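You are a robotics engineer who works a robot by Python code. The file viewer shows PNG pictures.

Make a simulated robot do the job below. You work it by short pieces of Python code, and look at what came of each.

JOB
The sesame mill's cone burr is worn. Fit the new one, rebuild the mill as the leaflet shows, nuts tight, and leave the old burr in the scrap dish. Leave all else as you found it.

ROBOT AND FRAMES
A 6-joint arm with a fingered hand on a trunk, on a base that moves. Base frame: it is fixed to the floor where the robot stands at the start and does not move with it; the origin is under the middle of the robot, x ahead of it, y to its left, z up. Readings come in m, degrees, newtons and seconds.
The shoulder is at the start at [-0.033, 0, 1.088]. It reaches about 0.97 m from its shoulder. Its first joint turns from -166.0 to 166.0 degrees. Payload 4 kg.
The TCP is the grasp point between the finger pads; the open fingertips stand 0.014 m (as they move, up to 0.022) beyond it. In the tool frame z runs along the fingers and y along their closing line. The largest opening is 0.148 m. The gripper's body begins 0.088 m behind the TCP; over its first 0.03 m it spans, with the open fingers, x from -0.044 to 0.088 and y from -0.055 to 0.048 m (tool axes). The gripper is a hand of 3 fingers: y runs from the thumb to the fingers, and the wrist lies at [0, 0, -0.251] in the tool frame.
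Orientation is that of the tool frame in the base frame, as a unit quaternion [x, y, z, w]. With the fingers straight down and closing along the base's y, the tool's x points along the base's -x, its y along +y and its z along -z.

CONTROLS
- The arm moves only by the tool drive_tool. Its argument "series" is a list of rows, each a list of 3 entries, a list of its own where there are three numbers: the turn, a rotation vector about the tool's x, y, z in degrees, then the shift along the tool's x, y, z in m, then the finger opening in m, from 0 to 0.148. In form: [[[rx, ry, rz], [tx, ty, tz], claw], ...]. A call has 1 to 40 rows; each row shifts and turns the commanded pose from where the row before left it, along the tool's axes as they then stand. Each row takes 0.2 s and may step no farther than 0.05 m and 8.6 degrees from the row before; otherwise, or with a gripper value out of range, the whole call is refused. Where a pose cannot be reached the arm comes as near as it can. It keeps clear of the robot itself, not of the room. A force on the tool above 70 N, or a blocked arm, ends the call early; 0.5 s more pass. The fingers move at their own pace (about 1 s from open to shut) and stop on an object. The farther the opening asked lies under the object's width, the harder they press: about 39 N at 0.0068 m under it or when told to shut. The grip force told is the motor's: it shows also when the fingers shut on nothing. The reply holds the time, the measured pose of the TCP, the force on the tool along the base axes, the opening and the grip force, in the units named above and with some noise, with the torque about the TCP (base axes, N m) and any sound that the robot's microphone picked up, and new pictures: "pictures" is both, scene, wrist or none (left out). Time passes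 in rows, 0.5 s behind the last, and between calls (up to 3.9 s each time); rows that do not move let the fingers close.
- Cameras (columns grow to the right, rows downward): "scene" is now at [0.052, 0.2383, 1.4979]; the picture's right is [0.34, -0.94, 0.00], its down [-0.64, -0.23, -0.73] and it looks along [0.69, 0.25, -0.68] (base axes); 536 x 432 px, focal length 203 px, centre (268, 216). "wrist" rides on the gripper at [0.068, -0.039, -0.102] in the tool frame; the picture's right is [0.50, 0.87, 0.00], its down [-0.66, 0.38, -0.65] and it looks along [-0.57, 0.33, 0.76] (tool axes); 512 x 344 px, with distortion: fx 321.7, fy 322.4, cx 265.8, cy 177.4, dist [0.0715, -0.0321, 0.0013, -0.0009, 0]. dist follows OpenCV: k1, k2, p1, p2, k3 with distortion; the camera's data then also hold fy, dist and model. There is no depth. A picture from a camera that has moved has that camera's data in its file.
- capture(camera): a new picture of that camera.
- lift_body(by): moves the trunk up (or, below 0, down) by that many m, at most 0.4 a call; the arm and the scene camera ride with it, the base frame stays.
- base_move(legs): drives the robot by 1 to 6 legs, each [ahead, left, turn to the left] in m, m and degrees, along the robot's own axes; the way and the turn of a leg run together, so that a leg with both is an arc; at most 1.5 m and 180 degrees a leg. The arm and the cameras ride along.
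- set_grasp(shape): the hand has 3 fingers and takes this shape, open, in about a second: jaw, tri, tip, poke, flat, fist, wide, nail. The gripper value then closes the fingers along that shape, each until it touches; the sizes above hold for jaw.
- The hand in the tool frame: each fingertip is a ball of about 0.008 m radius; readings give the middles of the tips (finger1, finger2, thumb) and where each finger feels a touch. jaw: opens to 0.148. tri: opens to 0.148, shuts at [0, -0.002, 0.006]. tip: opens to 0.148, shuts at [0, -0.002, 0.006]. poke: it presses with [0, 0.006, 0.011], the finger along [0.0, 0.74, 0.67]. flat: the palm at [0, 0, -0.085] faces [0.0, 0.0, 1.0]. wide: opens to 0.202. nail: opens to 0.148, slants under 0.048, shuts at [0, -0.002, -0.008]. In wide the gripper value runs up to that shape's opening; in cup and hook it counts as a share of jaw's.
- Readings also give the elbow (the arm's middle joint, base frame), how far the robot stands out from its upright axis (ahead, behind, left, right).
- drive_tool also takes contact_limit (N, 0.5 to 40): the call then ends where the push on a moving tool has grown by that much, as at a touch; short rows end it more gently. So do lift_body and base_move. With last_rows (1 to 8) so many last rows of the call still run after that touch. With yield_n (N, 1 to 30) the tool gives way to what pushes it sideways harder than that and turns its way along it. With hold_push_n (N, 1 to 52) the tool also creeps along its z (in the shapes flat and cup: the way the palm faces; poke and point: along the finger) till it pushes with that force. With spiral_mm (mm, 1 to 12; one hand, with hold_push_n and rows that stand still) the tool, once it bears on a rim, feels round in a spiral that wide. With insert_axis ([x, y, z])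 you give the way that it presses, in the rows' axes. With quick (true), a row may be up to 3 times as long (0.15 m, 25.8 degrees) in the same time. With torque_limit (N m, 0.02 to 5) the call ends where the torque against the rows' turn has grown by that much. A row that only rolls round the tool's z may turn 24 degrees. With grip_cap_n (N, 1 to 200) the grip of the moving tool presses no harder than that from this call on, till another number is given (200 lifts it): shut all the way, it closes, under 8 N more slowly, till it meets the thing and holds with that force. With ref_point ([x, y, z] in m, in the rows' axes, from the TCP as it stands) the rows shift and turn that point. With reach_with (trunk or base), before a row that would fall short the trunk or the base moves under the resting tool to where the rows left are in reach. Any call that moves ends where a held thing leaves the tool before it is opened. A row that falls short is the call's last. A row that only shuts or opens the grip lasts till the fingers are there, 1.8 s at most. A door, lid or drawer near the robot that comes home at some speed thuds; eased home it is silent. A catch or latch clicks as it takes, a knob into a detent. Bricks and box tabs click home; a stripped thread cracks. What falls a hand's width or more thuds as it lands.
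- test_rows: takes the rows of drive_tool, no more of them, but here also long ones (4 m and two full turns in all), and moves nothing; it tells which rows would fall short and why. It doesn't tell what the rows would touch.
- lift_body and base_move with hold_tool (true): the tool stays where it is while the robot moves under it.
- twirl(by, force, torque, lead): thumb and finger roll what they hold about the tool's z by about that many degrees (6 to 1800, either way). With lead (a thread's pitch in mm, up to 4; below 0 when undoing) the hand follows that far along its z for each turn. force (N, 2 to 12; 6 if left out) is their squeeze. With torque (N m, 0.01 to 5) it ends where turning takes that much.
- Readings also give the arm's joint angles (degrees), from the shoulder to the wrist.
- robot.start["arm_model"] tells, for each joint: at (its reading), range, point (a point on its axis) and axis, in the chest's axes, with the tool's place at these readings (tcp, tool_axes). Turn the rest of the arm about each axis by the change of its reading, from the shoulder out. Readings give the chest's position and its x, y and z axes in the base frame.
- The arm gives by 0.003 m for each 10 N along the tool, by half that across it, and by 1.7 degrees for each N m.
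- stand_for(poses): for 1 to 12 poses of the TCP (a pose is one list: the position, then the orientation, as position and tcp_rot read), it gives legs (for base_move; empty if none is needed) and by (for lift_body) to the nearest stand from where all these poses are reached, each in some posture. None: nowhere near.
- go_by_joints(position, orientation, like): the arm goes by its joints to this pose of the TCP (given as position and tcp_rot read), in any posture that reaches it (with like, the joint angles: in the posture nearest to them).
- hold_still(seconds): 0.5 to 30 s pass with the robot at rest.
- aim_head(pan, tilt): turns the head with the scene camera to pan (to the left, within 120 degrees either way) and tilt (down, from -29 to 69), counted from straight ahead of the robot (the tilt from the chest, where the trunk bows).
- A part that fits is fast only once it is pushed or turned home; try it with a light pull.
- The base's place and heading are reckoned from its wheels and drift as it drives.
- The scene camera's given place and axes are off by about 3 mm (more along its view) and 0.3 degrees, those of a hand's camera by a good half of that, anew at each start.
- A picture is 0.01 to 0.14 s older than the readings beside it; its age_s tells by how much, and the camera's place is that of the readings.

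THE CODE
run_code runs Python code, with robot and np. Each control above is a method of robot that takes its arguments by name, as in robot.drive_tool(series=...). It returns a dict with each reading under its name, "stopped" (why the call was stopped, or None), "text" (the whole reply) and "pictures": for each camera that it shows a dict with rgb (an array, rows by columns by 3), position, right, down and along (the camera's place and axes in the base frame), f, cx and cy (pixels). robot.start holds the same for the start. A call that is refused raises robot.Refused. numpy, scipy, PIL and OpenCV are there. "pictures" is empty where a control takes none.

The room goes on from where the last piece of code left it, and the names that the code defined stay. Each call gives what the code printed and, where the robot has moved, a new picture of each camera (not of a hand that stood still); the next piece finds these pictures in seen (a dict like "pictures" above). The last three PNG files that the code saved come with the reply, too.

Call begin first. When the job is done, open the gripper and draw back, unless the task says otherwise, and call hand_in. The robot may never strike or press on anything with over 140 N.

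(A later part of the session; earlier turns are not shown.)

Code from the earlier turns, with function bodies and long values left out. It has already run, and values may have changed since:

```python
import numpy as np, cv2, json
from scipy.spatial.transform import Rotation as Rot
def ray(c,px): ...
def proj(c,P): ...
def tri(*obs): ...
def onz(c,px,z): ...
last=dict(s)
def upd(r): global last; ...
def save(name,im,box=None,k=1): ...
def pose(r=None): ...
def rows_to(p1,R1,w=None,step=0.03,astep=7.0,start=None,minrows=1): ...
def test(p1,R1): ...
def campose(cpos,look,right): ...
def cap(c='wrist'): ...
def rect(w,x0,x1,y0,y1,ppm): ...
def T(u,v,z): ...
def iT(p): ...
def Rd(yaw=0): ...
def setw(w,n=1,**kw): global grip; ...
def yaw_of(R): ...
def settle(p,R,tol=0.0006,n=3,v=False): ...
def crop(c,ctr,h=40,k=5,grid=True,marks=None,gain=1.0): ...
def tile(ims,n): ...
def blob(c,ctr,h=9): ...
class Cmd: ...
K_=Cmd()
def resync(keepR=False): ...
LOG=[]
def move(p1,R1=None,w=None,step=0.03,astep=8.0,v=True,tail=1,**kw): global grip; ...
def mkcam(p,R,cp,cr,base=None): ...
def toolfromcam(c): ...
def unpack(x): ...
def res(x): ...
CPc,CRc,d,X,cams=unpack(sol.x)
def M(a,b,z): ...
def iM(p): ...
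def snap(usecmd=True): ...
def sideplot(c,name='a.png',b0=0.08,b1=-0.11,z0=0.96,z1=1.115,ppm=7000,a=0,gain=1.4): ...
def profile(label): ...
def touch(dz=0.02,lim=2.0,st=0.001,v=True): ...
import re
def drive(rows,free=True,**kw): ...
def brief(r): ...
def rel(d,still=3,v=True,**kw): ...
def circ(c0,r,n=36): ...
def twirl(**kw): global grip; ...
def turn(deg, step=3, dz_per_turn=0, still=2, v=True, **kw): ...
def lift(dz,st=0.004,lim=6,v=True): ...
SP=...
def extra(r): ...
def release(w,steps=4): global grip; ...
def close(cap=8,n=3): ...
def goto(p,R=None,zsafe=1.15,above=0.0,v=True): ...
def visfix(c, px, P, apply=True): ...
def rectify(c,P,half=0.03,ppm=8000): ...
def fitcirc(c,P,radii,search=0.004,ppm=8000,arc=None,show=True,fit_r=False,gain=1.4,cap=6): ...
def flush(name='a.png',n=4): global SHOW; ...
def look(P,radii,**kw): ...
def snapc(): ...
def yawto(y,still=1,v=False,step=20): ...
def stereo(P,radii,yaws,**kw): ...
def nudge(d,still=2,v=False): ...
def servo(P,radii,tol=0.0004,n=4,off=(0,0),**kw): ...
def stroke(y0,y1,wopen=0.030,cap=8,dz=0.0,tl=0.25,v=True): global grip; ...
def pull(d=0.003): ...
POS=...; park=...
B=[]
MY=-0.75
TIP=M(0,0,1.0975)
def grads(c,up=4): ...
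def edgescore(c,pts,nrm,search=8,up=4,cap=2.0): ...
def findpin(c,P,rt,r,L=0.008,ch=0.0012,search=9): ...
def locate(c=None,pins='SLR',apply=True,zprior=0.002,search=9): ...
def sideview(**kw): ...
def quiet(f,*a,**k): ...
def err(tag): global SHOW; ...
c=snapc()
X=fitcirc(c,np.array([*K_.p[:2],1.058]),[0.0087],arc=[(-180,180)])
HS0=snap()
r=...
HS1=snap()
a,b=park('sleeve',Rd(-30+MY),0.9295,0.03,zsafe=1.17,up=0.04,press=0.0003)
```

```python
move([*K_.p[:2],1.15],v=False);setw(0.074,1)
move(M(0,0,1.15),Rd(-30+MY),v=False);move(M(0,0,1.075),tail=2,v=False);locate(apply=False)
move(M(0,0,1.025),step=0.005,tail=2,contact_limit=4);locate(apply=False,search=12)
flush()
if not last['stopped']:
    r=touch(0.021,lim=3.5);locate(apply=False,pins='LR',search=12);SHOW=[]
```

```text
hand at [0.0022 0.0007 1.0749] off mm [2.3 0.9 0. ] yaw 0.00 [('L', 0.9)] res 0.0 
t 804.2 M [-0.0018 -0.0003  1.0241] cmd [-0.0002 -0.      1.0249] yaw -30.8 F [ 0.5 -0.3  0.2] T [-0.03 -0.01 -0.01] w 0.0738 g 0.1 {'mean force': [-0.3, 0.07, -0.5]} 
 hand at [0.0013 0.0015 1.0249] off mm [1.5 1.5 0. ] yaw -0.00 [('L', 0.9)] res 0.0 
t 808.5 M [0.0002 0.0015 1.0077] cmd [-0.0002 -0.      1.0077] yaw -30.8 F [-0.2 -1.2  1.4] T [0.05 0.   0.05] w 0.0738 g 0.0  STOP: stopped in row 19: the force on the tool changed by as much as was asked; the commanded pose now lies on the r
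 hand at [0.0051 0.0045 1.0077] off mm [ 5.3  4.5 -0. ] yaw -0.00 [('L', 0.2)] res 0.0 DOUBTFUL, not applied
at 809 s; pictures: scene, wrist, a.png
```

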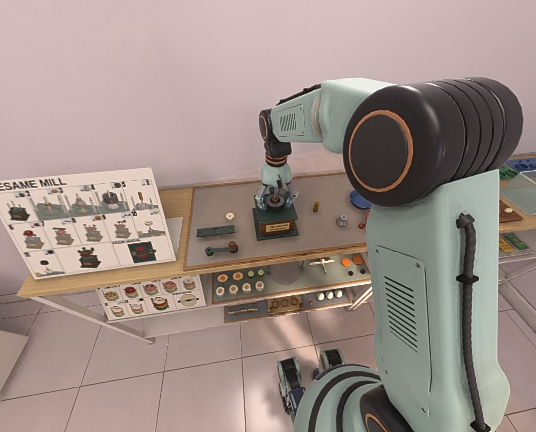

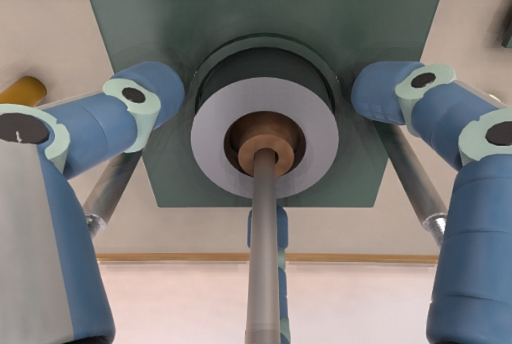

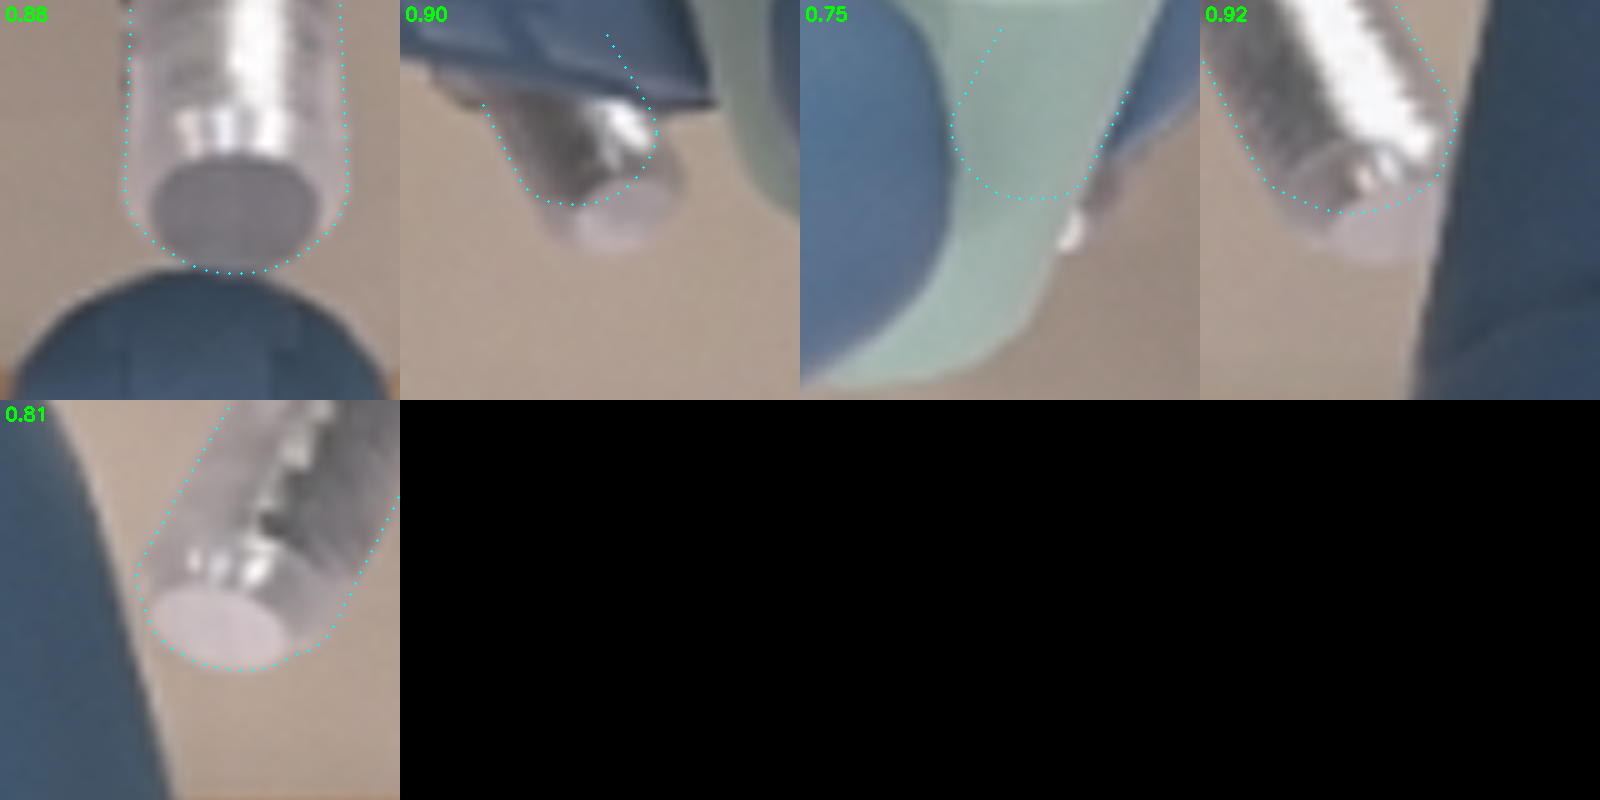

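```python
rel([0,0,0.0005],still=2)
c=snapc();X=fitcirc(c,np.array([*K_.p[:2],1.0045]),[0.030,0.017],arc=[(-180,180),None],fit_r=True,ppm=6000);print(iT(X-K_.p))
Xb=fitcirc(c,np.array([*K_.p[:2],1.011]),[0.011],fit_r=True);print(iT(Xb-K_.p))
e=iT(X-K_.p);nudge([e[0]*0.8,e[1]*0.8])
c=snapc();X=fitcirc(c,np.array([*K_.p[:2],1.0045]),[0.030,0.017],ppm=6000);print(iT(X-K_.p))
flush()
close(16,4);print(last['fingertips']);HR0=snap()
```

```text
t 809.2 M [0.0002 0.0016 1.0077] cmd [-0.0002 -0.      1.0082] yaw -30.8 F [ 0.1 -0.9  2.4] T [0.01 0.01 0.01] w 0.0738 g 0.0 {'mean force': [0.35, -0.44, 1.6]} 
radius 0.0296 score 4.24
[-0.0012 -0.0013 -0.0037]
radius 0.0109 score 1.61
[-0.001  -0.0008  0.0028]
[ 0.0002 -0.0006 -0.0037]
t 811.6 M [-0.0012 -0.0004  1.0082] cmd [-0.0011 -0.0011  1.0082] yaw -30.8 F [-0.6  0.6  0.7] T [-0.03  0.04  0.04] w 0.0549 g 15.8 {'mean force': [0.55, 0.22, 1.56], 'touch': [[0.024, 0.0146, 0.006], [-0.0287, 0.0151, 0.0056], [-0.0015, -0.0298, 0.0061]]} 
[[0.0285, 0.0161, 0.005], [-0.0312, 0.0183, 0.0057], [0.0005, -0.0347, 0.0062]]
at 812 s; pictures: scene, wrist, a.png
```

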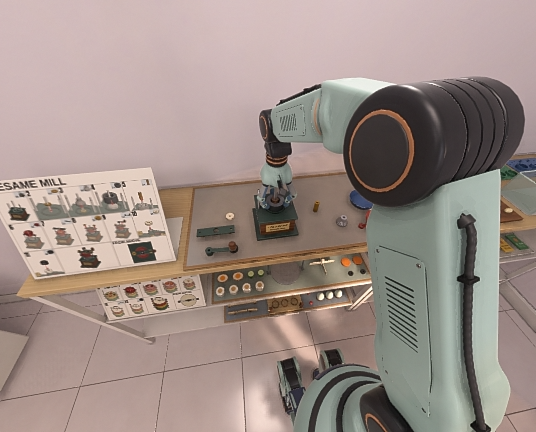

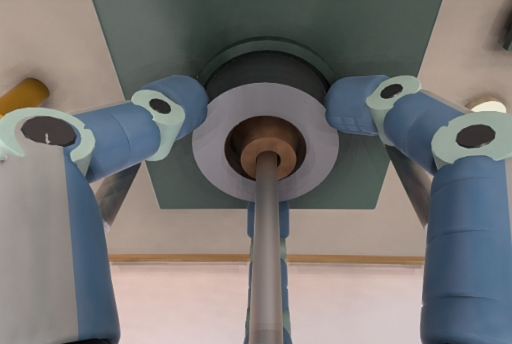

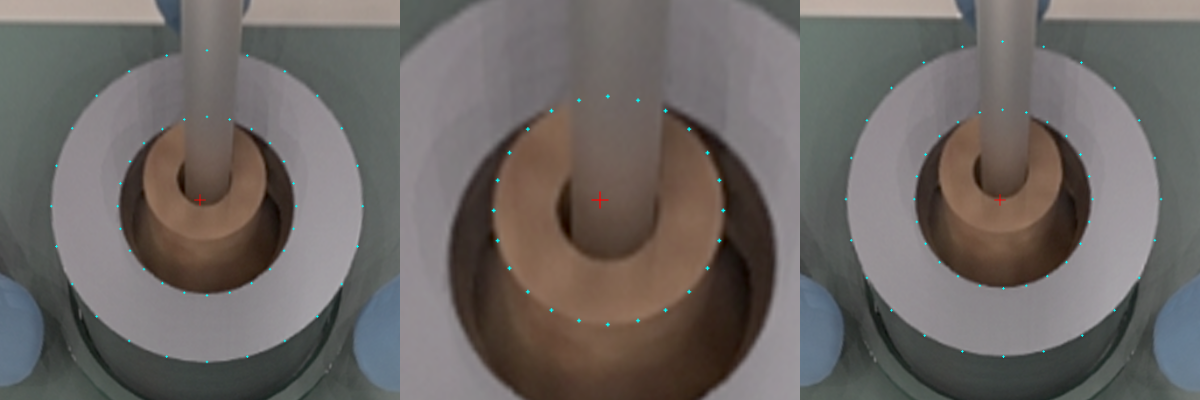

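```python
r=lift(0.008,st=0.002,lim=9);print(r['fingertips']);a=snap()
if not r['stopped']:
    r=lift(0.03,st=0.003,lim=6);print(r['fingertips'])
b=snap();save('a.png',np.hstack([a['rgb'],b['rgb']]),k=1.5)
```

```text
t 813.0 M [-0.0004 -0.0013  1.0174] cmd [-0.0011 -0.0011  1.0162] yaw -30.8 F [ 0.9  0.1 -2.3] T [-0.02  0.03  0.03] w 0.0549 g 16.3 {'mean force': [0.46, -0.16, -2.83], 'touch': [[0.0238, 0.0151, 0.0051], [-0.0282, 0.0143, 0.0065], [-0.0014, -0.029, 0.0058]]} 
[[0.0294, 0.0174, 0.0048], [-0.0312, 0.0183, 0.0057], [0.0005, -0.0347, 0.0062]]
t 815.6 M [-0.0009 -0.0004  1.0463] cmd [-0.0011 -0.001   1.0462] yaw -30.8 F [-0.4  0.2 -2.5] T [0.01 0.02 0.02] w 0.0549 g 15.8 {'mean force': [0.28, 0.44, -2.8], 'touch': [[0.0238, 0.0153, 0.0046], [-0.0276, 0.0138, 0.0068], [-0.0012, -0.0298, 0.006]]} 
[[0.0294, 0.0174, 0.0048], [-0.0312, 0.0183, 0.0057], [0.0005, -0.0347, 0.0062]]
at 816 s; pictures: scene, wrist, a.png
```

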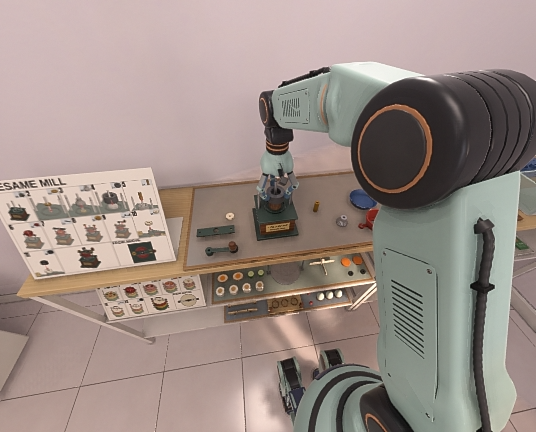

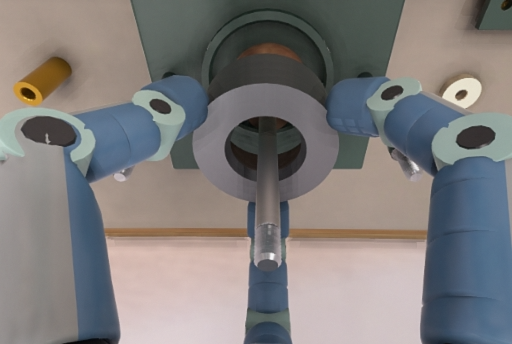

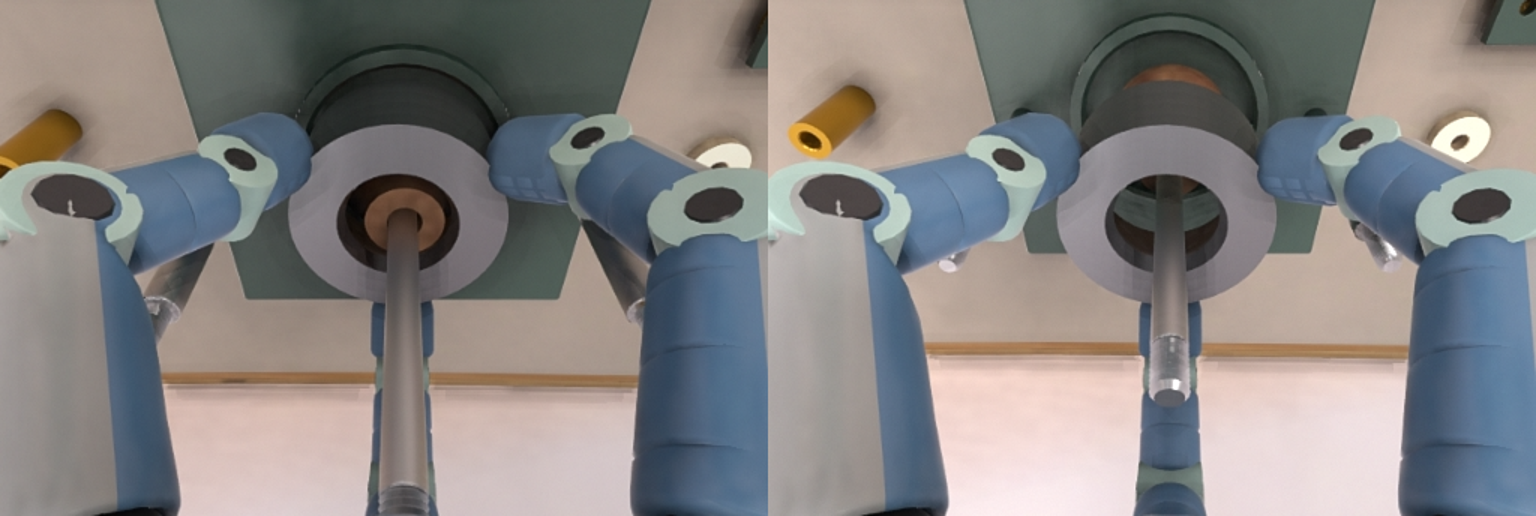

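```python
r=lift(0.10,st=0.008,lim=6)
if not r['stopped']:
    a,b=park('ring',Rd(-30+MY),0.917,0.072,zsafe=1.15,up=0.04,lim=4.5,press=0.0003)
    POS['ring']=fitcirc(b,T(*SP['ring'],0.9135),[0.030,0.017],ppm=6000);print(iT(POS['ring']))
    move([*K_.p[:2],1.15],v=False);move(M(0,0,1.15),v=False,w=0.05);move(M(0,0,1.06),tail=2)
    c=snap();SHOW.append(crop(c,(268,100),50,4,gain=1.3));flush()
```

```text
t 820.2 M [ 0.0014 -0.0034  1.1469] cmd [-0.0007 -0.0014  1.1463] yaw -30.8 F [-0.2 -0.7 -2.3] T [0.03 0.03 0.  ] w 0.0549 g 16.0 {'mean force': [0.07, -0.09, -2.71], 'touch': [[0.0242, 0.015, 0.0049], [-0.0283, 0.0153, 0.0059], [-0.001, -0.0298, 0.0054]]} 
t 825.5 M [ 0.0912 -0.2549  0.93  ] cmd [ 0.0922 -0.2557  0.9291] yaw -30.8 F [ 0.4  0.2 -2. ] T [-0.03  0.02  0.03] w 0.0543 g 15.9 {'mean force': [0.15, -0.1, -2.63], 'touch': [[0.0231, 0.0156, 0.006], [-0.0289, 0.0157, 0.0055], [-0.0015, -0.0299, 0.0044]]} 
t 828.9 M [ 0.0916 -0.2542  0.9201] cmd [ 0.0922 -0.2557  0.9201] yaw -30.8 F [-0.2 -0.2 -1.1] T [0.05 0.06 0.  ] w 0.0553 g 15.6 {'touch': [[0.0231, 0.0157, 0.0061], [-0.0285, 0.0145, 0.0066], [-0.0005, -0.0306, 0.0057]]} STOP: stopped in row 15: the force on the tool changed by as much as was asked; the commanded pose now lies on the r
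t 829.6 M [ 0.0913 -0.2549  0.9201] cmd [ 0.0922 -0.2557  0.9198] yaw -30.8 F [-0.1 -0.8 -2.9] T [ 0.03  0.   -0.02] w 0.0553 g 16.6 {'mean force': [-0.21, 0.08, -2.54], 'touch': [[0.0229, 0.0159, 0.0067], [-0.0277, 0.015, 0.0058], [-0.0008, -0.0293, 0.0047]]} 
t 831.4 M [ 0.0913 -0.2549  0.9201] cmd [ 0.0922 -0.2557  0.9198] yaw -30.8 F [-0.3  0.2 -0.3] T [0. 0. 0.] w 0.0716 g 0.1 {'mean force': [-0.02, -0.1, -0.39]} 
t 833.6 M [ 0.092  -0.2554  0.9562] cmd [ 0.0922 -0.2557  0.9591] yaw -30.8 F [-0.4 -0.4  0.5] T [-0.02 -0.    0.02] w 0.072 g 0.1 {'mean force': [-0.19, -0.14, 0.12]} 
[ 0.7429 -0.0193  0.9135]
t 839.7 M [-0.0002  0.0009  1.0604] cmd [-0.      0.0001  1.06  ] yaw -30.8 F [-0.4  0.7  0.8] T [ 0.01 -0.    0.  ] w 0.0511 g 0.1 {'mean force': [0.42, -0.02, -0.28]}
at 840 s; pictures: scene, wrist, a.png
```

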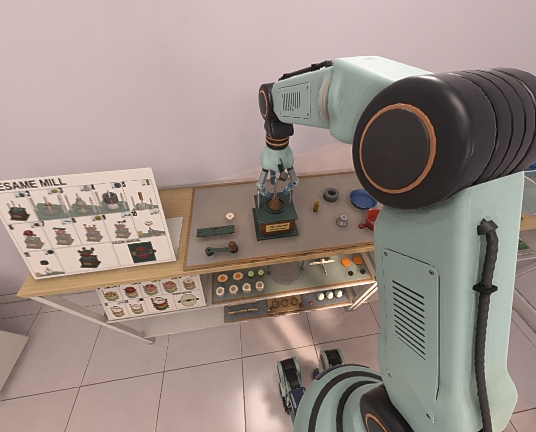

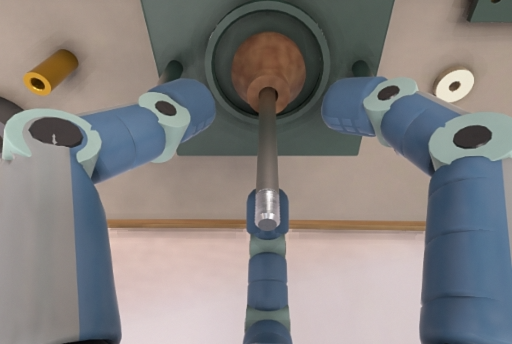

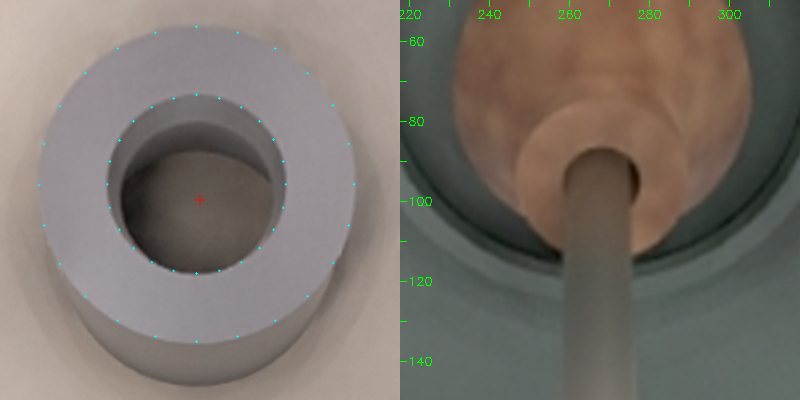

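```python
setw(0.036,1)
move(M(0,0,1.0135),step=0.004,tail=2,contact_limit=4)
e=servo(np.array([*K_.p[:2],1.011]),[0.011,0.0047],tol=0.0007,n=3);flush()
close(10,4);print(last['fingertips']);HC0=snap()
r=lift(0.012,st=0.002,lim=6);print(r['fingertips'])
```

```text
t 843.8 M [ 0.0015 -0.0013  1.0142] cmd [ 0.0002 -0.0001  1.0136] yaw -30.8 F [ 0.3 -0.4  0.3] T [0.   0.01 0.01] w 0.0362 g 0.1 {'mean force': [0.27, -0.29, 0.03]} 
 offset mm [-1.63  1.13]
 offset mm [ 0.31 -0.19]
t 846.2 M [-0.0005  0.0012  1.0132] cmd [-0.0012  0.0008  1.0136] yaw -30.8 F [-0.1 -0.8 -0.3] T [-0.03 -0.01 -0.01] w 0.017 g 7.5 {'mean force': [0.04, -0.29, 0.12], 'touch': [[0.0079, 0.005, 0.0064], [-0.0103, 0.0056, 0.0048], [0.0012, -0.0102, 0.0063]]} 
[[0.0129, 0.0089, 0.0065], [-0.0142, 0.0089, 0.005], [0.001, -0.0154, 0.0057]]
t 848.0 M [-0.001   0.0009  1.0258] cmd [-0.0012  0.0008  1.0256] yaw -30.8 F [-0.9 -1.1 -2.7] T [ 0.01 -0.   -0.01] w 0.0167 g 10.4 {'mean force': [0.16, -1.22, -1.9], 'touch': [[0.0085, 0.0045, 0.0062], [-0.0102, 0.005, 0.0049], [0.0005, -0.0095, 0.0066]]} 
[[0.014, 0.008, 0.0056], [-0.0143, 0.0092, 0.0051], [0.001, -0.0154, 0.0057]]
at 848 s; pictures: scene, wrist, a.png
```

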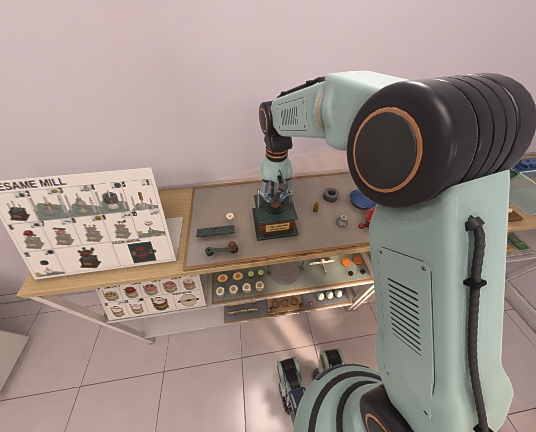

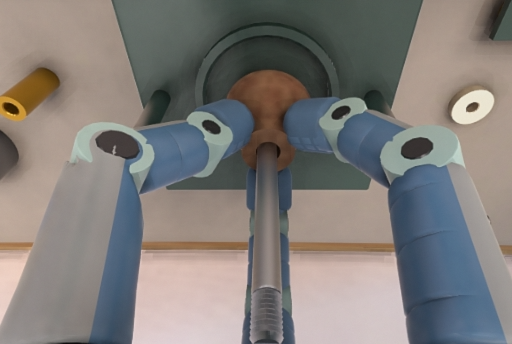

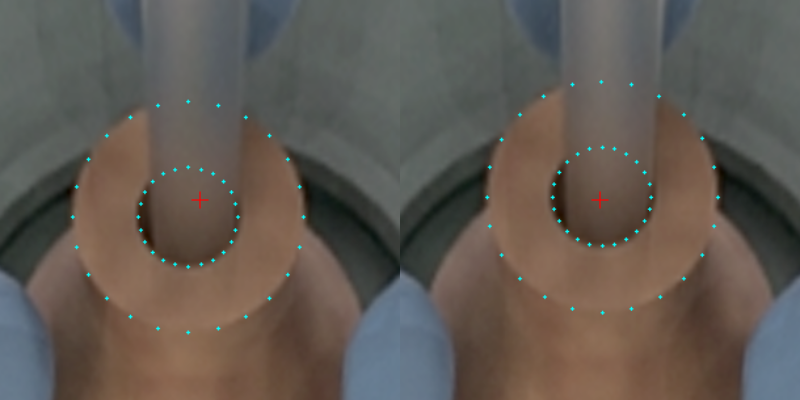

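```python
rel([0,-0.0005,0.002],still=1,v=False)
r=lift(0.06,st=0.004,lim=5);a=snap()
if not r['stopped']: r=lift(0.06,st=0.005,lim=5)
HC1=snap()
move(M(-0.05,0,1.16),tail=2);b=snap()
save('a.png',np.hstack([a['rgb'],HC1['rgb'],b['rgb']]))
dish,e=tri((B[1],(173,245)),(cams[3],(298,243)),(cams[8],(285,262)));print(iT(dish),e)
```

```text
t 852.3 M [-0.0007 -0.0015  1.0873] cmd [-0.0011  0.0001  1.0876] yaw -30.8 F [ 0.4  1.6 -2. ] T [ 0.03 -0.03  0.  ] w 0.0168 g 10.2 {'mean force': [0.52, 2.16, -2.13], 'touch': [[0.0087, 0.0052, 0.0059], [-0.0105, 0.0057, 0.0042], [0.0003, -0.0102, 0.0066]]} 
t 855.3 M [ 0.0012 -0.0004  1.1487] cmd [-0.001   0.0001  1.1477] yaw -30.8 F [-0.3  0.7 -1.8] T [ 0.02 -0.02 -0.03] w 0.0169 g 10.3 {'mean force': [-0.15, 0.05, -1.8], 'touch': [[0.0085, 0.0043, 0.0051], [-0.0097, 0.0049, 0.0047], [0.0012, -0.0102, 0.005]]} 
t 856.5 M [-0.0493  0.0023  1.1597] cmd [-0.0499  0.0002  1.16  ] yaw -30.8 F [-0.4  0.2 -2.4] T [ 0.01  0.03 -0.01] w 0.0169 g 10.0 {'mean force': [-0.17, 0.05, -1.53], 'touch': [[0.0086, 0.004, 0.0052], [-0.0099, 0.005, 0.0052], [0.0006, -0.0103, 0.0062]]} 
[ 0.7031 -0.1978  0.8544] [0.0027, 0.0038, 0.0012]
at 857 s; pictures: scene, wrist, a.png
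```

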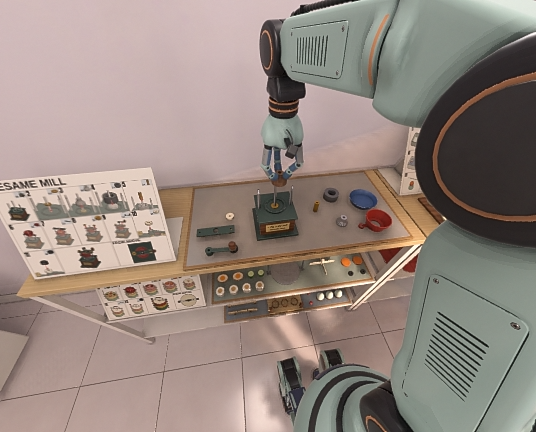

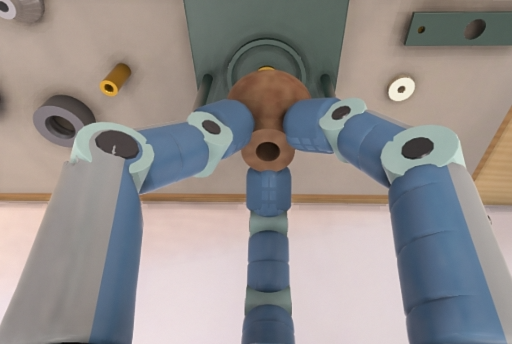

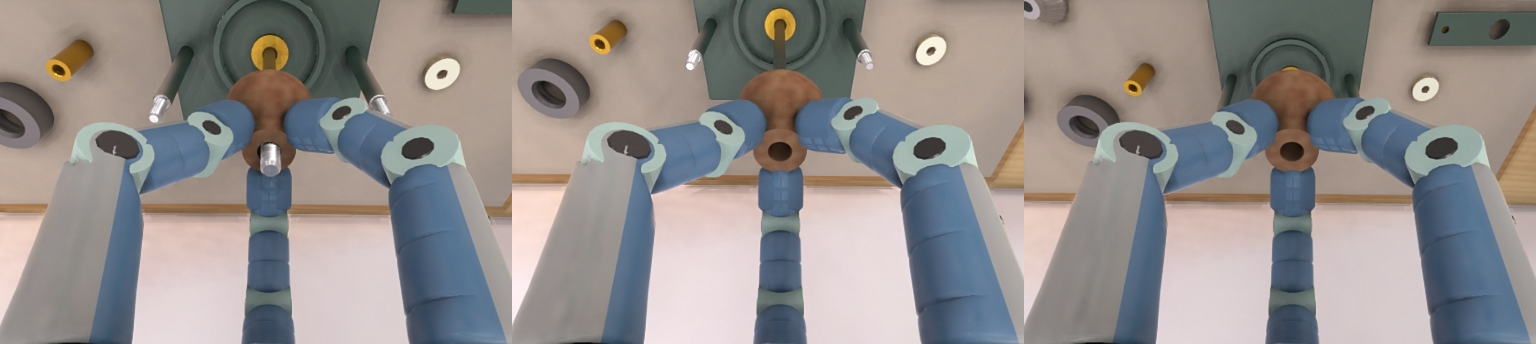

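```python
print(iT(onz(B[1],(173,245),0.903)),iT(onz(cams[3],(298,243),0.903)))
goto(T(0.70,-0.14,0.98),Rd(-30+MY),zsafe=1.16)
c=snap();X=fitcirc(c,T(0.70,-0.14,0.904),[0.052],search=0.015,ppm=3000,fit_r=True);print(iT(X));flush()
```

```text
[ 0.6901 -0.1337  0.903 ] [ 0.6988 -0.1319  0.903 ]
  (resync, off by [-0.0044  0.0085 -0.0042] )
t 861.8 M [ 0.0559 -0.3747  0.9832] cmd [ 0.0549 -0.3755  0.9816] yaw -30.8 F [-0.1  0.1 -1.4] T [0.02 0.02 0.01] w 0.0172 g 9.8 {'mean force': [0.34, -0.59, -2.53], 'touch': [[0.009, 0.0038, 0.0049], [-0.0101, 0.0047, 0.0044], [0.0005, -0.0104, 0.0066]]} 
radius 0.0508 score 1.01
[ 0.7142 -0.136   0.904 ]
at 862 s; pictures: scene, wrist, a.png
```

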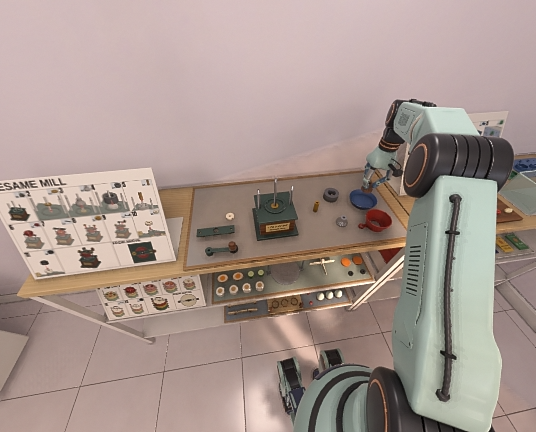

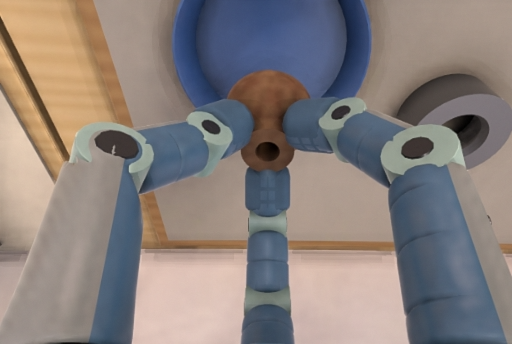

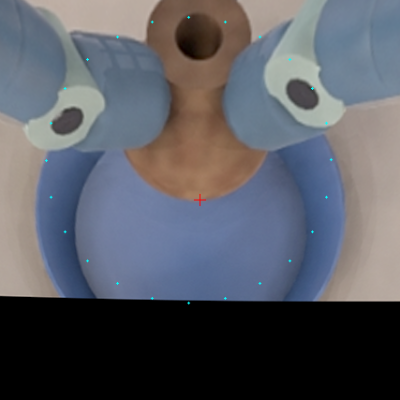

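```python
def drive(rows,free=True,**kw):
    r=None
    for i in range(0,len(rows),40):
        part=rows[i:i+40]
        r=upd(robot.drive_tool(series=part,**kw))
        pp,RR=pose()
        m=re.search(r'stopped in row (\d+)',r['stopped'] or '')
        special=any(k in kw for k in('hold_push_n','yield_n','spiral_mm','last_rows'))
        online=bool(m) and "row's line" in r['stopped'] and not special
        nrow=int(m.group(1)) if online else len(part)
        moved=False
        for j,(a,t,w_) in enumerate(part[:nrow]):
            d=K_.R.apply(t);f=1
            if online and j==nrow-1:
                if np.linalg.norm(a)>0.01:
                    av=np.radians(a);f=float((K_.R.inv()*RR).as_rotvec()@av/(av@av))
                elif np.linalg.norm(d)>1e-6: f=float((pp-K_.p)@d/(d@d))
            K_.p=K_.p+d*f; K_.R=K_.R*Rot.from_rotvec(np.radians(a)*f)
            moved|=(np.linalg.norm(t)>0.002 or np.linalg.norm(a)>1)
        settled=np.linalg.norm(part[-1][1])<0.005 and np.linalg.norm(part[-1][0])<2
        if online:
            K_.n=min(K_.n,8);break
        if r['stopped'] or special:
            resync(keepR=(RR.inv()*K_.R).magnitude()<0.012)
            if r['stopped']: break
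        elif np.linalg.norm(pp-K_.p)>(0.009 if settled else 0.025):
            print('  (resync, off by',iT(pp-K_.p),')');resync(keepR=(RR.inv()*K_.R).magnitude()<0.012)
        elif moved and settled and free and np.linalg.norm(r['contact_force'][:2])<3:
            LOG.append(np.r_[iT(pp-K_.p),np.degrees((RR*K_.R.inv()).as_rotvec())])
            K_.n=min(K_.n+1,16);K_.nr=min(K_.nr+1,16)
            K_.p=K_.p+(pp-K_.p)/K_.n
            K_.R=Rot.from_rotvec((RR*K_.R.inv()).as_rotvec()/K_.nr)*K_.R
    return r
K_.n=1
move(T(0.697,-0.137,0.96),tail=2);move(T(0.697,-0.137,0.94),tail=2)
r=touch(0.025,lim=4)
for i in range(4):
    r=rel([0,0,-0.0006],still=2)
    if r['mean force'][2]>-0.5: break
release(0.036);a=snap();lift(0.05,st=0.01);b=snap()
save('a.png',np.hstack([a['rgb'],b['rgb']]),k=1.5)
```

```text
t 862.4 M [ 0.0518 -0.3724  0.9629] cmd [ 0.0514 -0.3729  0.9614] yaw -30.8 F [ 0.   0.4 -1.9] T [-0.02 -0.04 -0.02] w 0.0172 g 10.4 {'mean force': [-0.08, 0.23, -2.43], 'touch': [[0.0094, 0.004, 0.0056], [-0.0102, 0.0056, 0.0044], [0.0013, -0.0103, 0.0053]]} 
t 863.3 M [ 0.0509 -0.373   0.9398] cmd [ 0.0509 -0.3732  0.9399] yaw -30.8 F [ 0.5  0.  -1.5] T [0.   0.   0.01] w 0.0172 g 9.6 {'mean force': [0.3, -0.21, -1.77], 'touch': [[0.0084, 0.0038, 0.0046], [-0.0097, 0.0045, 0.0054], [0.0011, -0.0098, 0.0056]]} 
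t 867.4 M [ 0.0502 -0.3739  0.9254] cmd [ 0.0509 -0.3732  0.9254] yaw -30.8 F [ 0.1 -0.3  0. ] T [-0.03 -0.01 -0.01] w 0.0173 g 10.1 {'touch': [[0.0107, 0.0032, 0.0052], [-0.0107, 0.0049, 0.0049], [0.001, -0.0096, 0.0053]]} STOP: stopped in row 18: the force on the tool changed by as much as was asked; the commanded pose now lies on the r
t 868.1 M [ 0.0503 -0.374   0.9255] cmd [ 0.0509 -0.3732  0.9248] yaw -30.8 F [ 0.2  0.3 -0.6] T [-0.    0.02 -0.05] w 0.0172 g 9.9 {'mean force': [0.01, 0.24, -0.46], 'touch': [[0.0102, 0.0039, 0.0043], [-0.0099, 0.005, 0.0056], [0.0008, -0.0097, 0.006]]} 
t 870.1 M [ 0.0504 -0.3739  0.9249] cmd [ 0.0509 -0.3732  0.9248] yaw -30.8 F [0.1 0.3 0.2] T [ 0.04 -0.02  0.04] w 0.0367 g 0.1 {'mean force': [-0.14, 0.2, 0.21]} 
t 872.7 M [ 0.0523 -0.3724  0.9748] cmd [ 0.0512 -0.373   0.9748] yaw -30.8 F [ 0.5 -0.2  0.6] T [ 0.01 -0.   -0.02] w 0.0369 g 0.0 {'mean force': [0.27, 0.35, 0.39]}
at 873 s; pictures: scene, wrist, a.png
```

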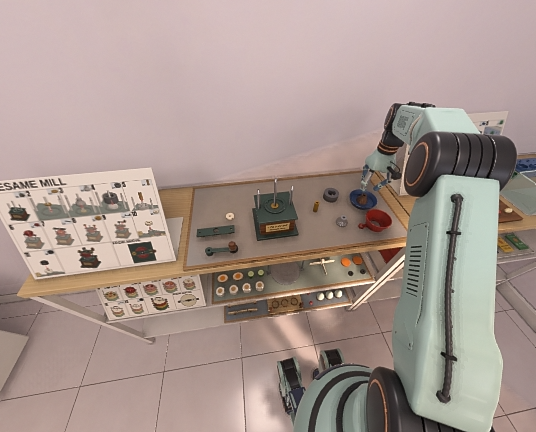

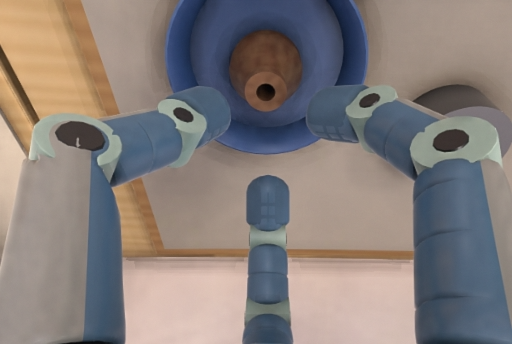

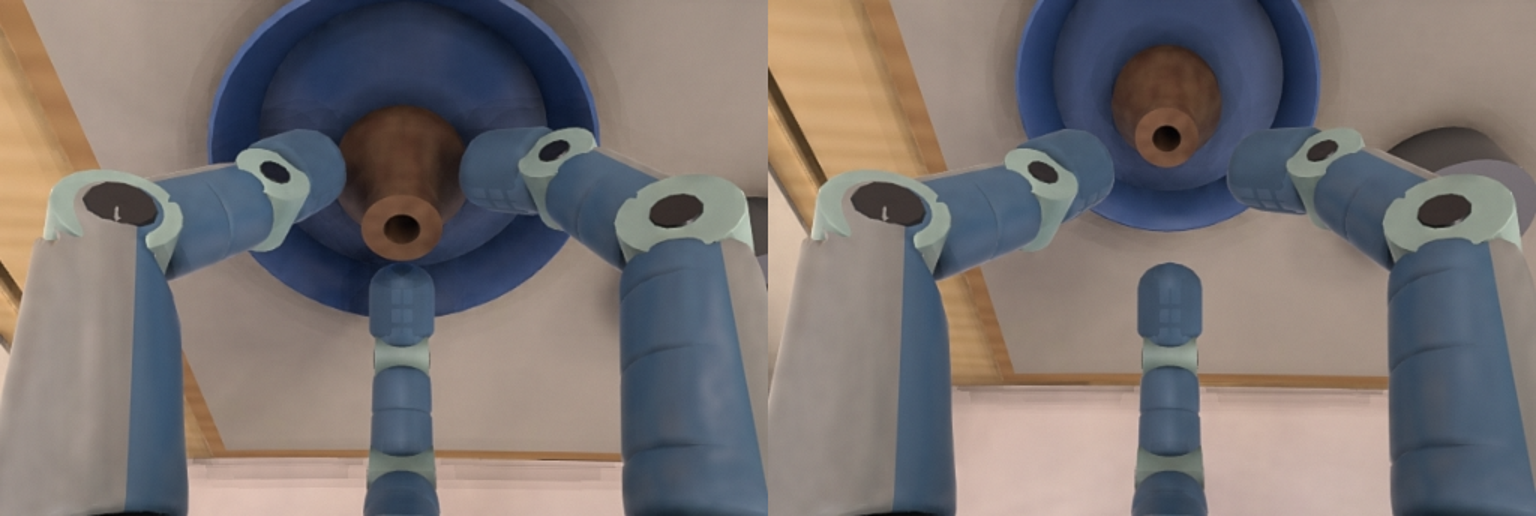

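```python
goto(T(0.6056,-0.012,0.96),Rd(-30+MY),zsafe=1.02)
c=snap();X=fitcirc(c,T(0.6056,-0.012,0.918),[0.011,0.0047],search=0.006);print(iT(X))
move(np.array([*X[:2],0.93]),step=0.008,tail=2)
X=stereo(X,[0.011,0.0047],(15,-70))
yawto(-30+MY)
move(np.array([*X[:2],X[2]+0.0022]),step=0.003,tail=2,contact_limit=4)
e=servo(X,[0.011,0.0047],tol=0.0006,n=4);flush()
```

```text
t 876.2 M [-0.0426 -0.2506  0.9583] cmd [-0.0422 -0.2498  0.9597] yaw -30.8 F [0.1 0.4 0.4] T [0.03 0.01 0.  ] w 0.0369 g 0.0 {'mean force': [-0.17, 0.14, -0.42]} 
[ 0.6051 -0.0116  0.918 ]
t 877.5 M [-0.0431 -0.2496  0.9305] cmd [-0.0427 -0.2493  0.9301] yaw -30.8 F [-0.3  0.2  0.2] T [0.03 0.02 0.  ] w 0.0369 g 0.0 {'mean force': [0.02, 0.2, -0.23]} 
seen at [-0.0424 -0.2496  0.9193] res [0.0007, 0.0007] rel. to tool [ 0.0004 -0.0003 -0.0108]
t 882.0 M [-0.0429 -0.25    0.9224] cmd [-0.0424 -0.2496  0.9216] yaw -30.8 F [ 0.9 -0.3  0.8] T [0.   0.01 0.  ] w 0.0369 g 0.0 {'mean force': [-0.06, -0.01, 0.01]} 
 offset mm [-0.8  -0.69]
 offset mm [0.31 0.5 ]
at 883 s; pictures: scene, wrist, a.png
```

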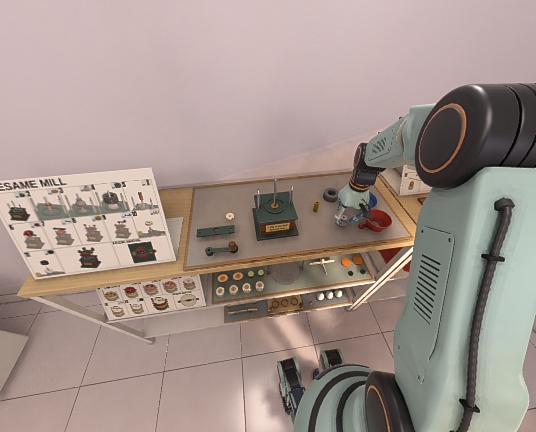

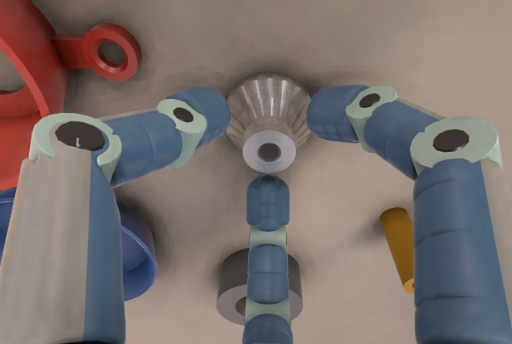

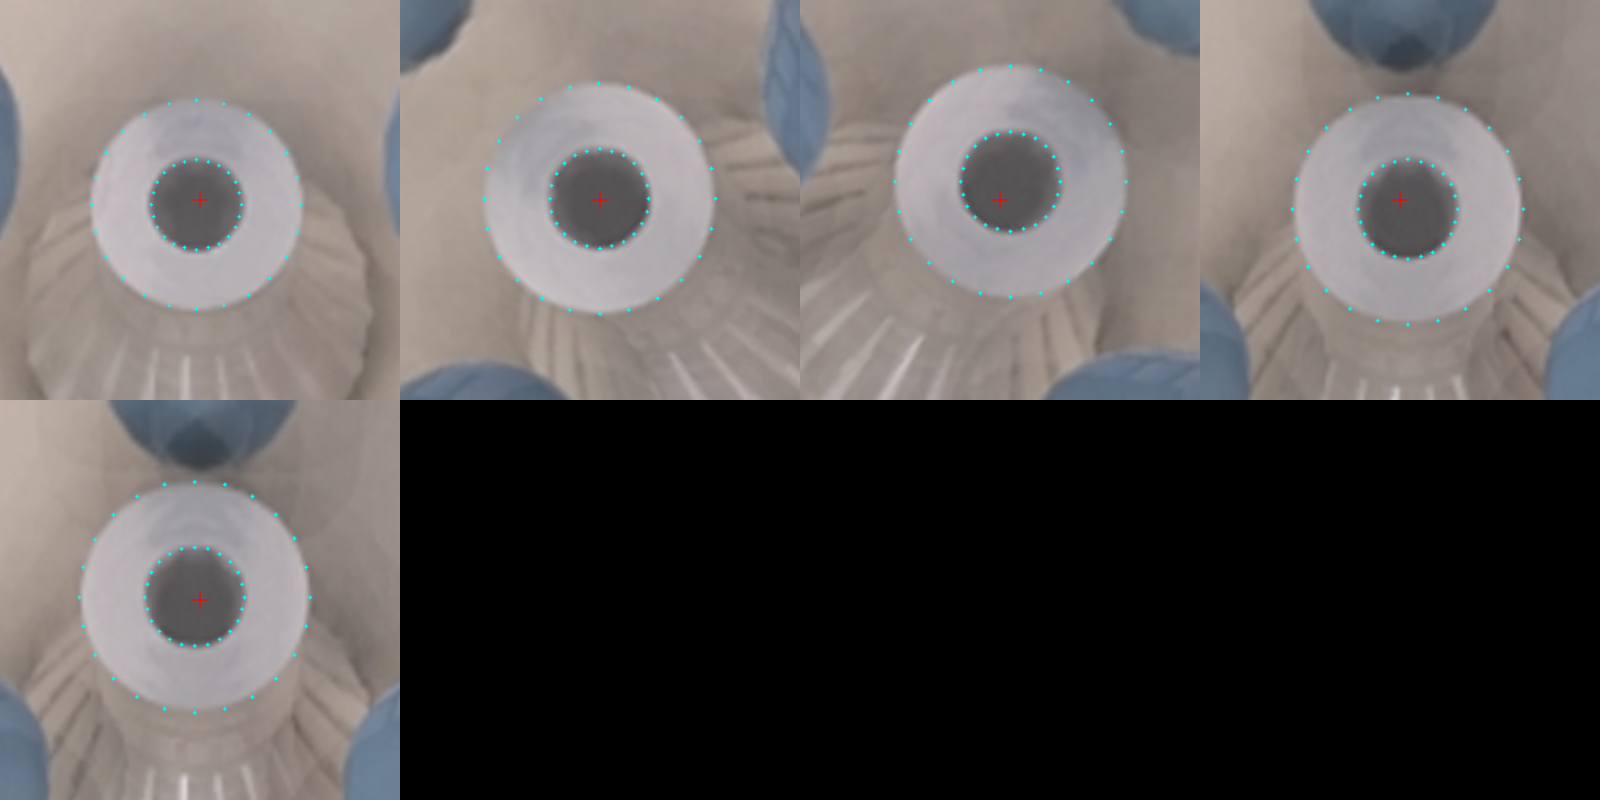

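```python
a=snapc();close(10,4);b=snapc();r=lift(0.03,st=0.005,lim=6);c=snapc()
def inhand(c,radii,ztool,**kw):
    X=fitcirc(c,c['p']-[0,0,ztool],radii,**kw);d=X-c['p'];print('in hand (u,v) mm',(iT(d)[:2]*1000).round(2));return d
for x in (a,b,c): d=inhand(x,[0.011,0.0047],0.0022)
SHOW=[]
def outline(c,ctr,prof):
    return np.vstack([proj(c,circ(ctr-[0,0,dz],r_,48)) for dz,r_ in prof])
prof=[(0,0.011),(0.027,0.021),(0.032,0.021)]
save('a.png',np.hstack([crop(x,(268,120),60,4,gain=1.2,marks=outline(x,x['p']+d,prof)) for x in (a,b,c)]))
```

```text
t 884.8 M [-0.0447 -0.2515  0.9234] cmd [-0.0431 -0.2502  0.9216] yaw -30.8 F [-0.6 -0.2  0.4] T [-0.   -0.01  0.01] w 0.0171 g 10.0 {'mean force': [0.05, -0.08, 0.48], 'touch': [[0.0086, 0.0054, 0.0064], [-0.0107, 0.007, 0.0051], [0.0012, -0.0092, 0.0062]]} 
t 886.6 M [-0.0438 -0.2492  0.9511] cmd [-0.0432 -0.2501  0.9515] yaw -30.8 F [-0.7  0.  -2.4] T [0.03 0.02 0.02] w 0.0171 g 10.2 {'mean force': [0.01, 0.01, -1.15], 'touch': [[0.0092, 0.0056, 0.0067], [-0.0096, 0.0069, 0.0057], [0.0002, -0.0083, 0.0061]]} 
in hand (u,v) mm [0.25 0.5 ]
in hand (u,v) mm [0.44 0.75]
in hand (u,v) mm [0.37 0.88]
at 887 s; pictures: scene, wrist, a.png
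```

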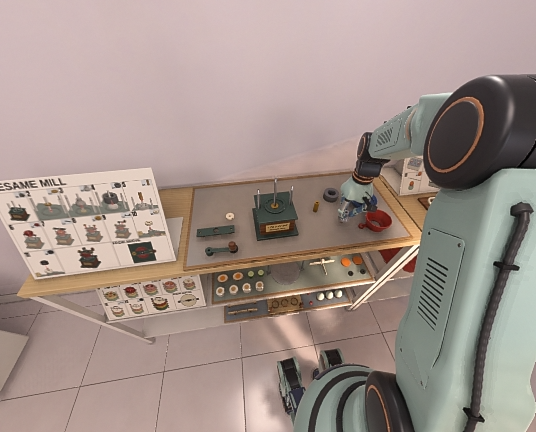

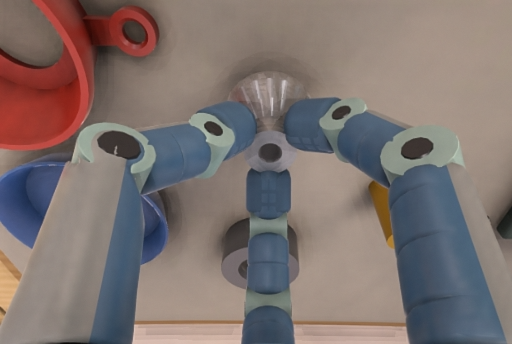

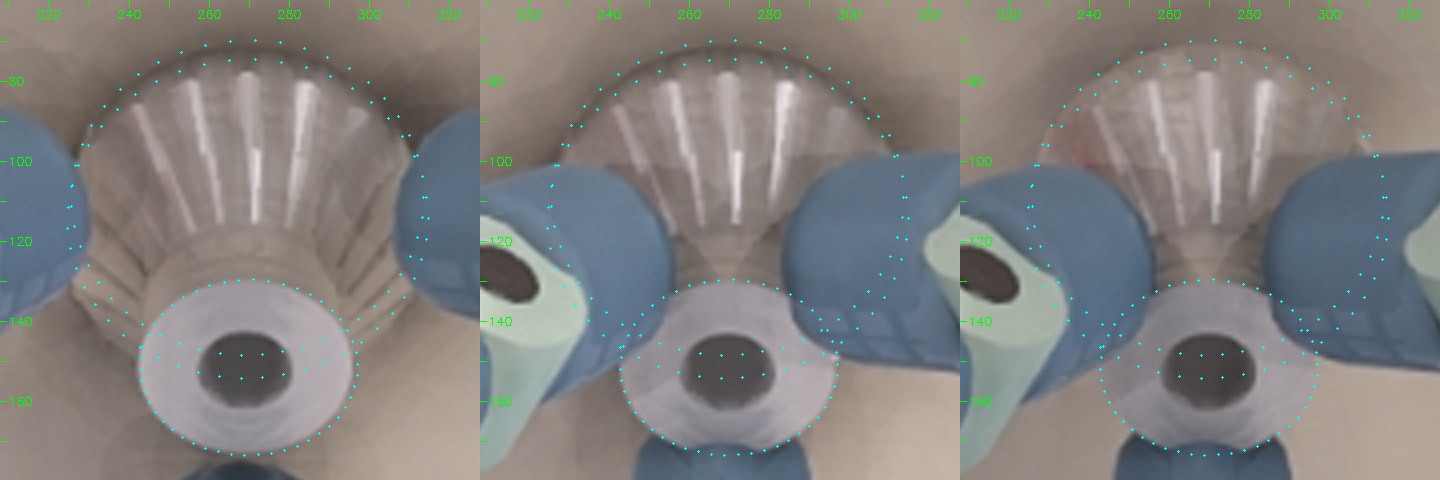

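```python
def align(target,off,pins='LR',tol=0.00045,n=5,search=9,keep=2):
    global SHOW
    for i in range(n):
        SHOW=[];x=locate(pins=pins,apply=False,search=search);e=iT(K_.p+x[:3]+off-target)[:2];print('  part off the pin mm',(e*1000).round(2))
        if np.linalg.norm(e)<tol or i==n-1: break
        if np.linalg.norm(e)>0.005: print('too far, stop');break
        nudge(-0.8*e)
    K_.p=K_.p+x[:3];K_.n=16
    return e
off=T(0.0004,0.00085,0)
move([*K_.p[:2],1.17],v=False);move(M(0,0,1.17)-off,v=False,tail=2);move(M(0,0,1.138)-off,step=0.006,tail=2)
align(TIP,off);flush()
```

```text
t 892.6 M [-0.0024 -0.001   1.1404] cmd [-0.0006 -0.0009  1.1382] yaw -30.8 F [ 0.1  0.2 -2. ] T [-0.    0.02  0.05] w 0.0175 g 10.0 {'mean force': [-0.03, 0.01, -1.66], 'touch': [[0.0096, 0.0043, 0.005], [-0.0106, 0.0057, 0.0049], [0.0015, -0.0103, 0.0057]]} 
 hand at [-0.0014 -0.0007  1.1409] off mm [-0.9  0.2  2.7] yaw 0.11 [('R', 1.4), ('L', 0.9)] res 0.1 
  part off the pin mm [-1.04  0.18]
 hand at [-0.     -0.0017  1.1382] off mm [-0.3 -0.7  0. ] yaw 0.00 [('R', 1.5)] res 0.0 
  part off the pin mm [ 0.35 -0.81]
 hand at [-0.     -0.0016  1.1382] off mm [-0.  -1.3 -0. ] yaw 0.00 [('R', 1.5)] res 0.0 
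  part off the pin mm [ 0.36 -0.8 ]
 hand at [ 0.0001 -0.0004  1.1382] off mm [ 0.4 -0.7  0. ] yaw 0.00 [('R', 1.6)] res 0.0 
  part off the pin mm [0.52 0.47]
 hand at [-0.0019  0.0005  1.141 ] off mm [-1.1  0.6  2.8] yaw 0.05 [('R', 1.5), ('L', 0.9)] res 0.1 
  part off the pin mm [-1.46  1.34]
at 895 s; pictures: scene, wrist, a.png
```

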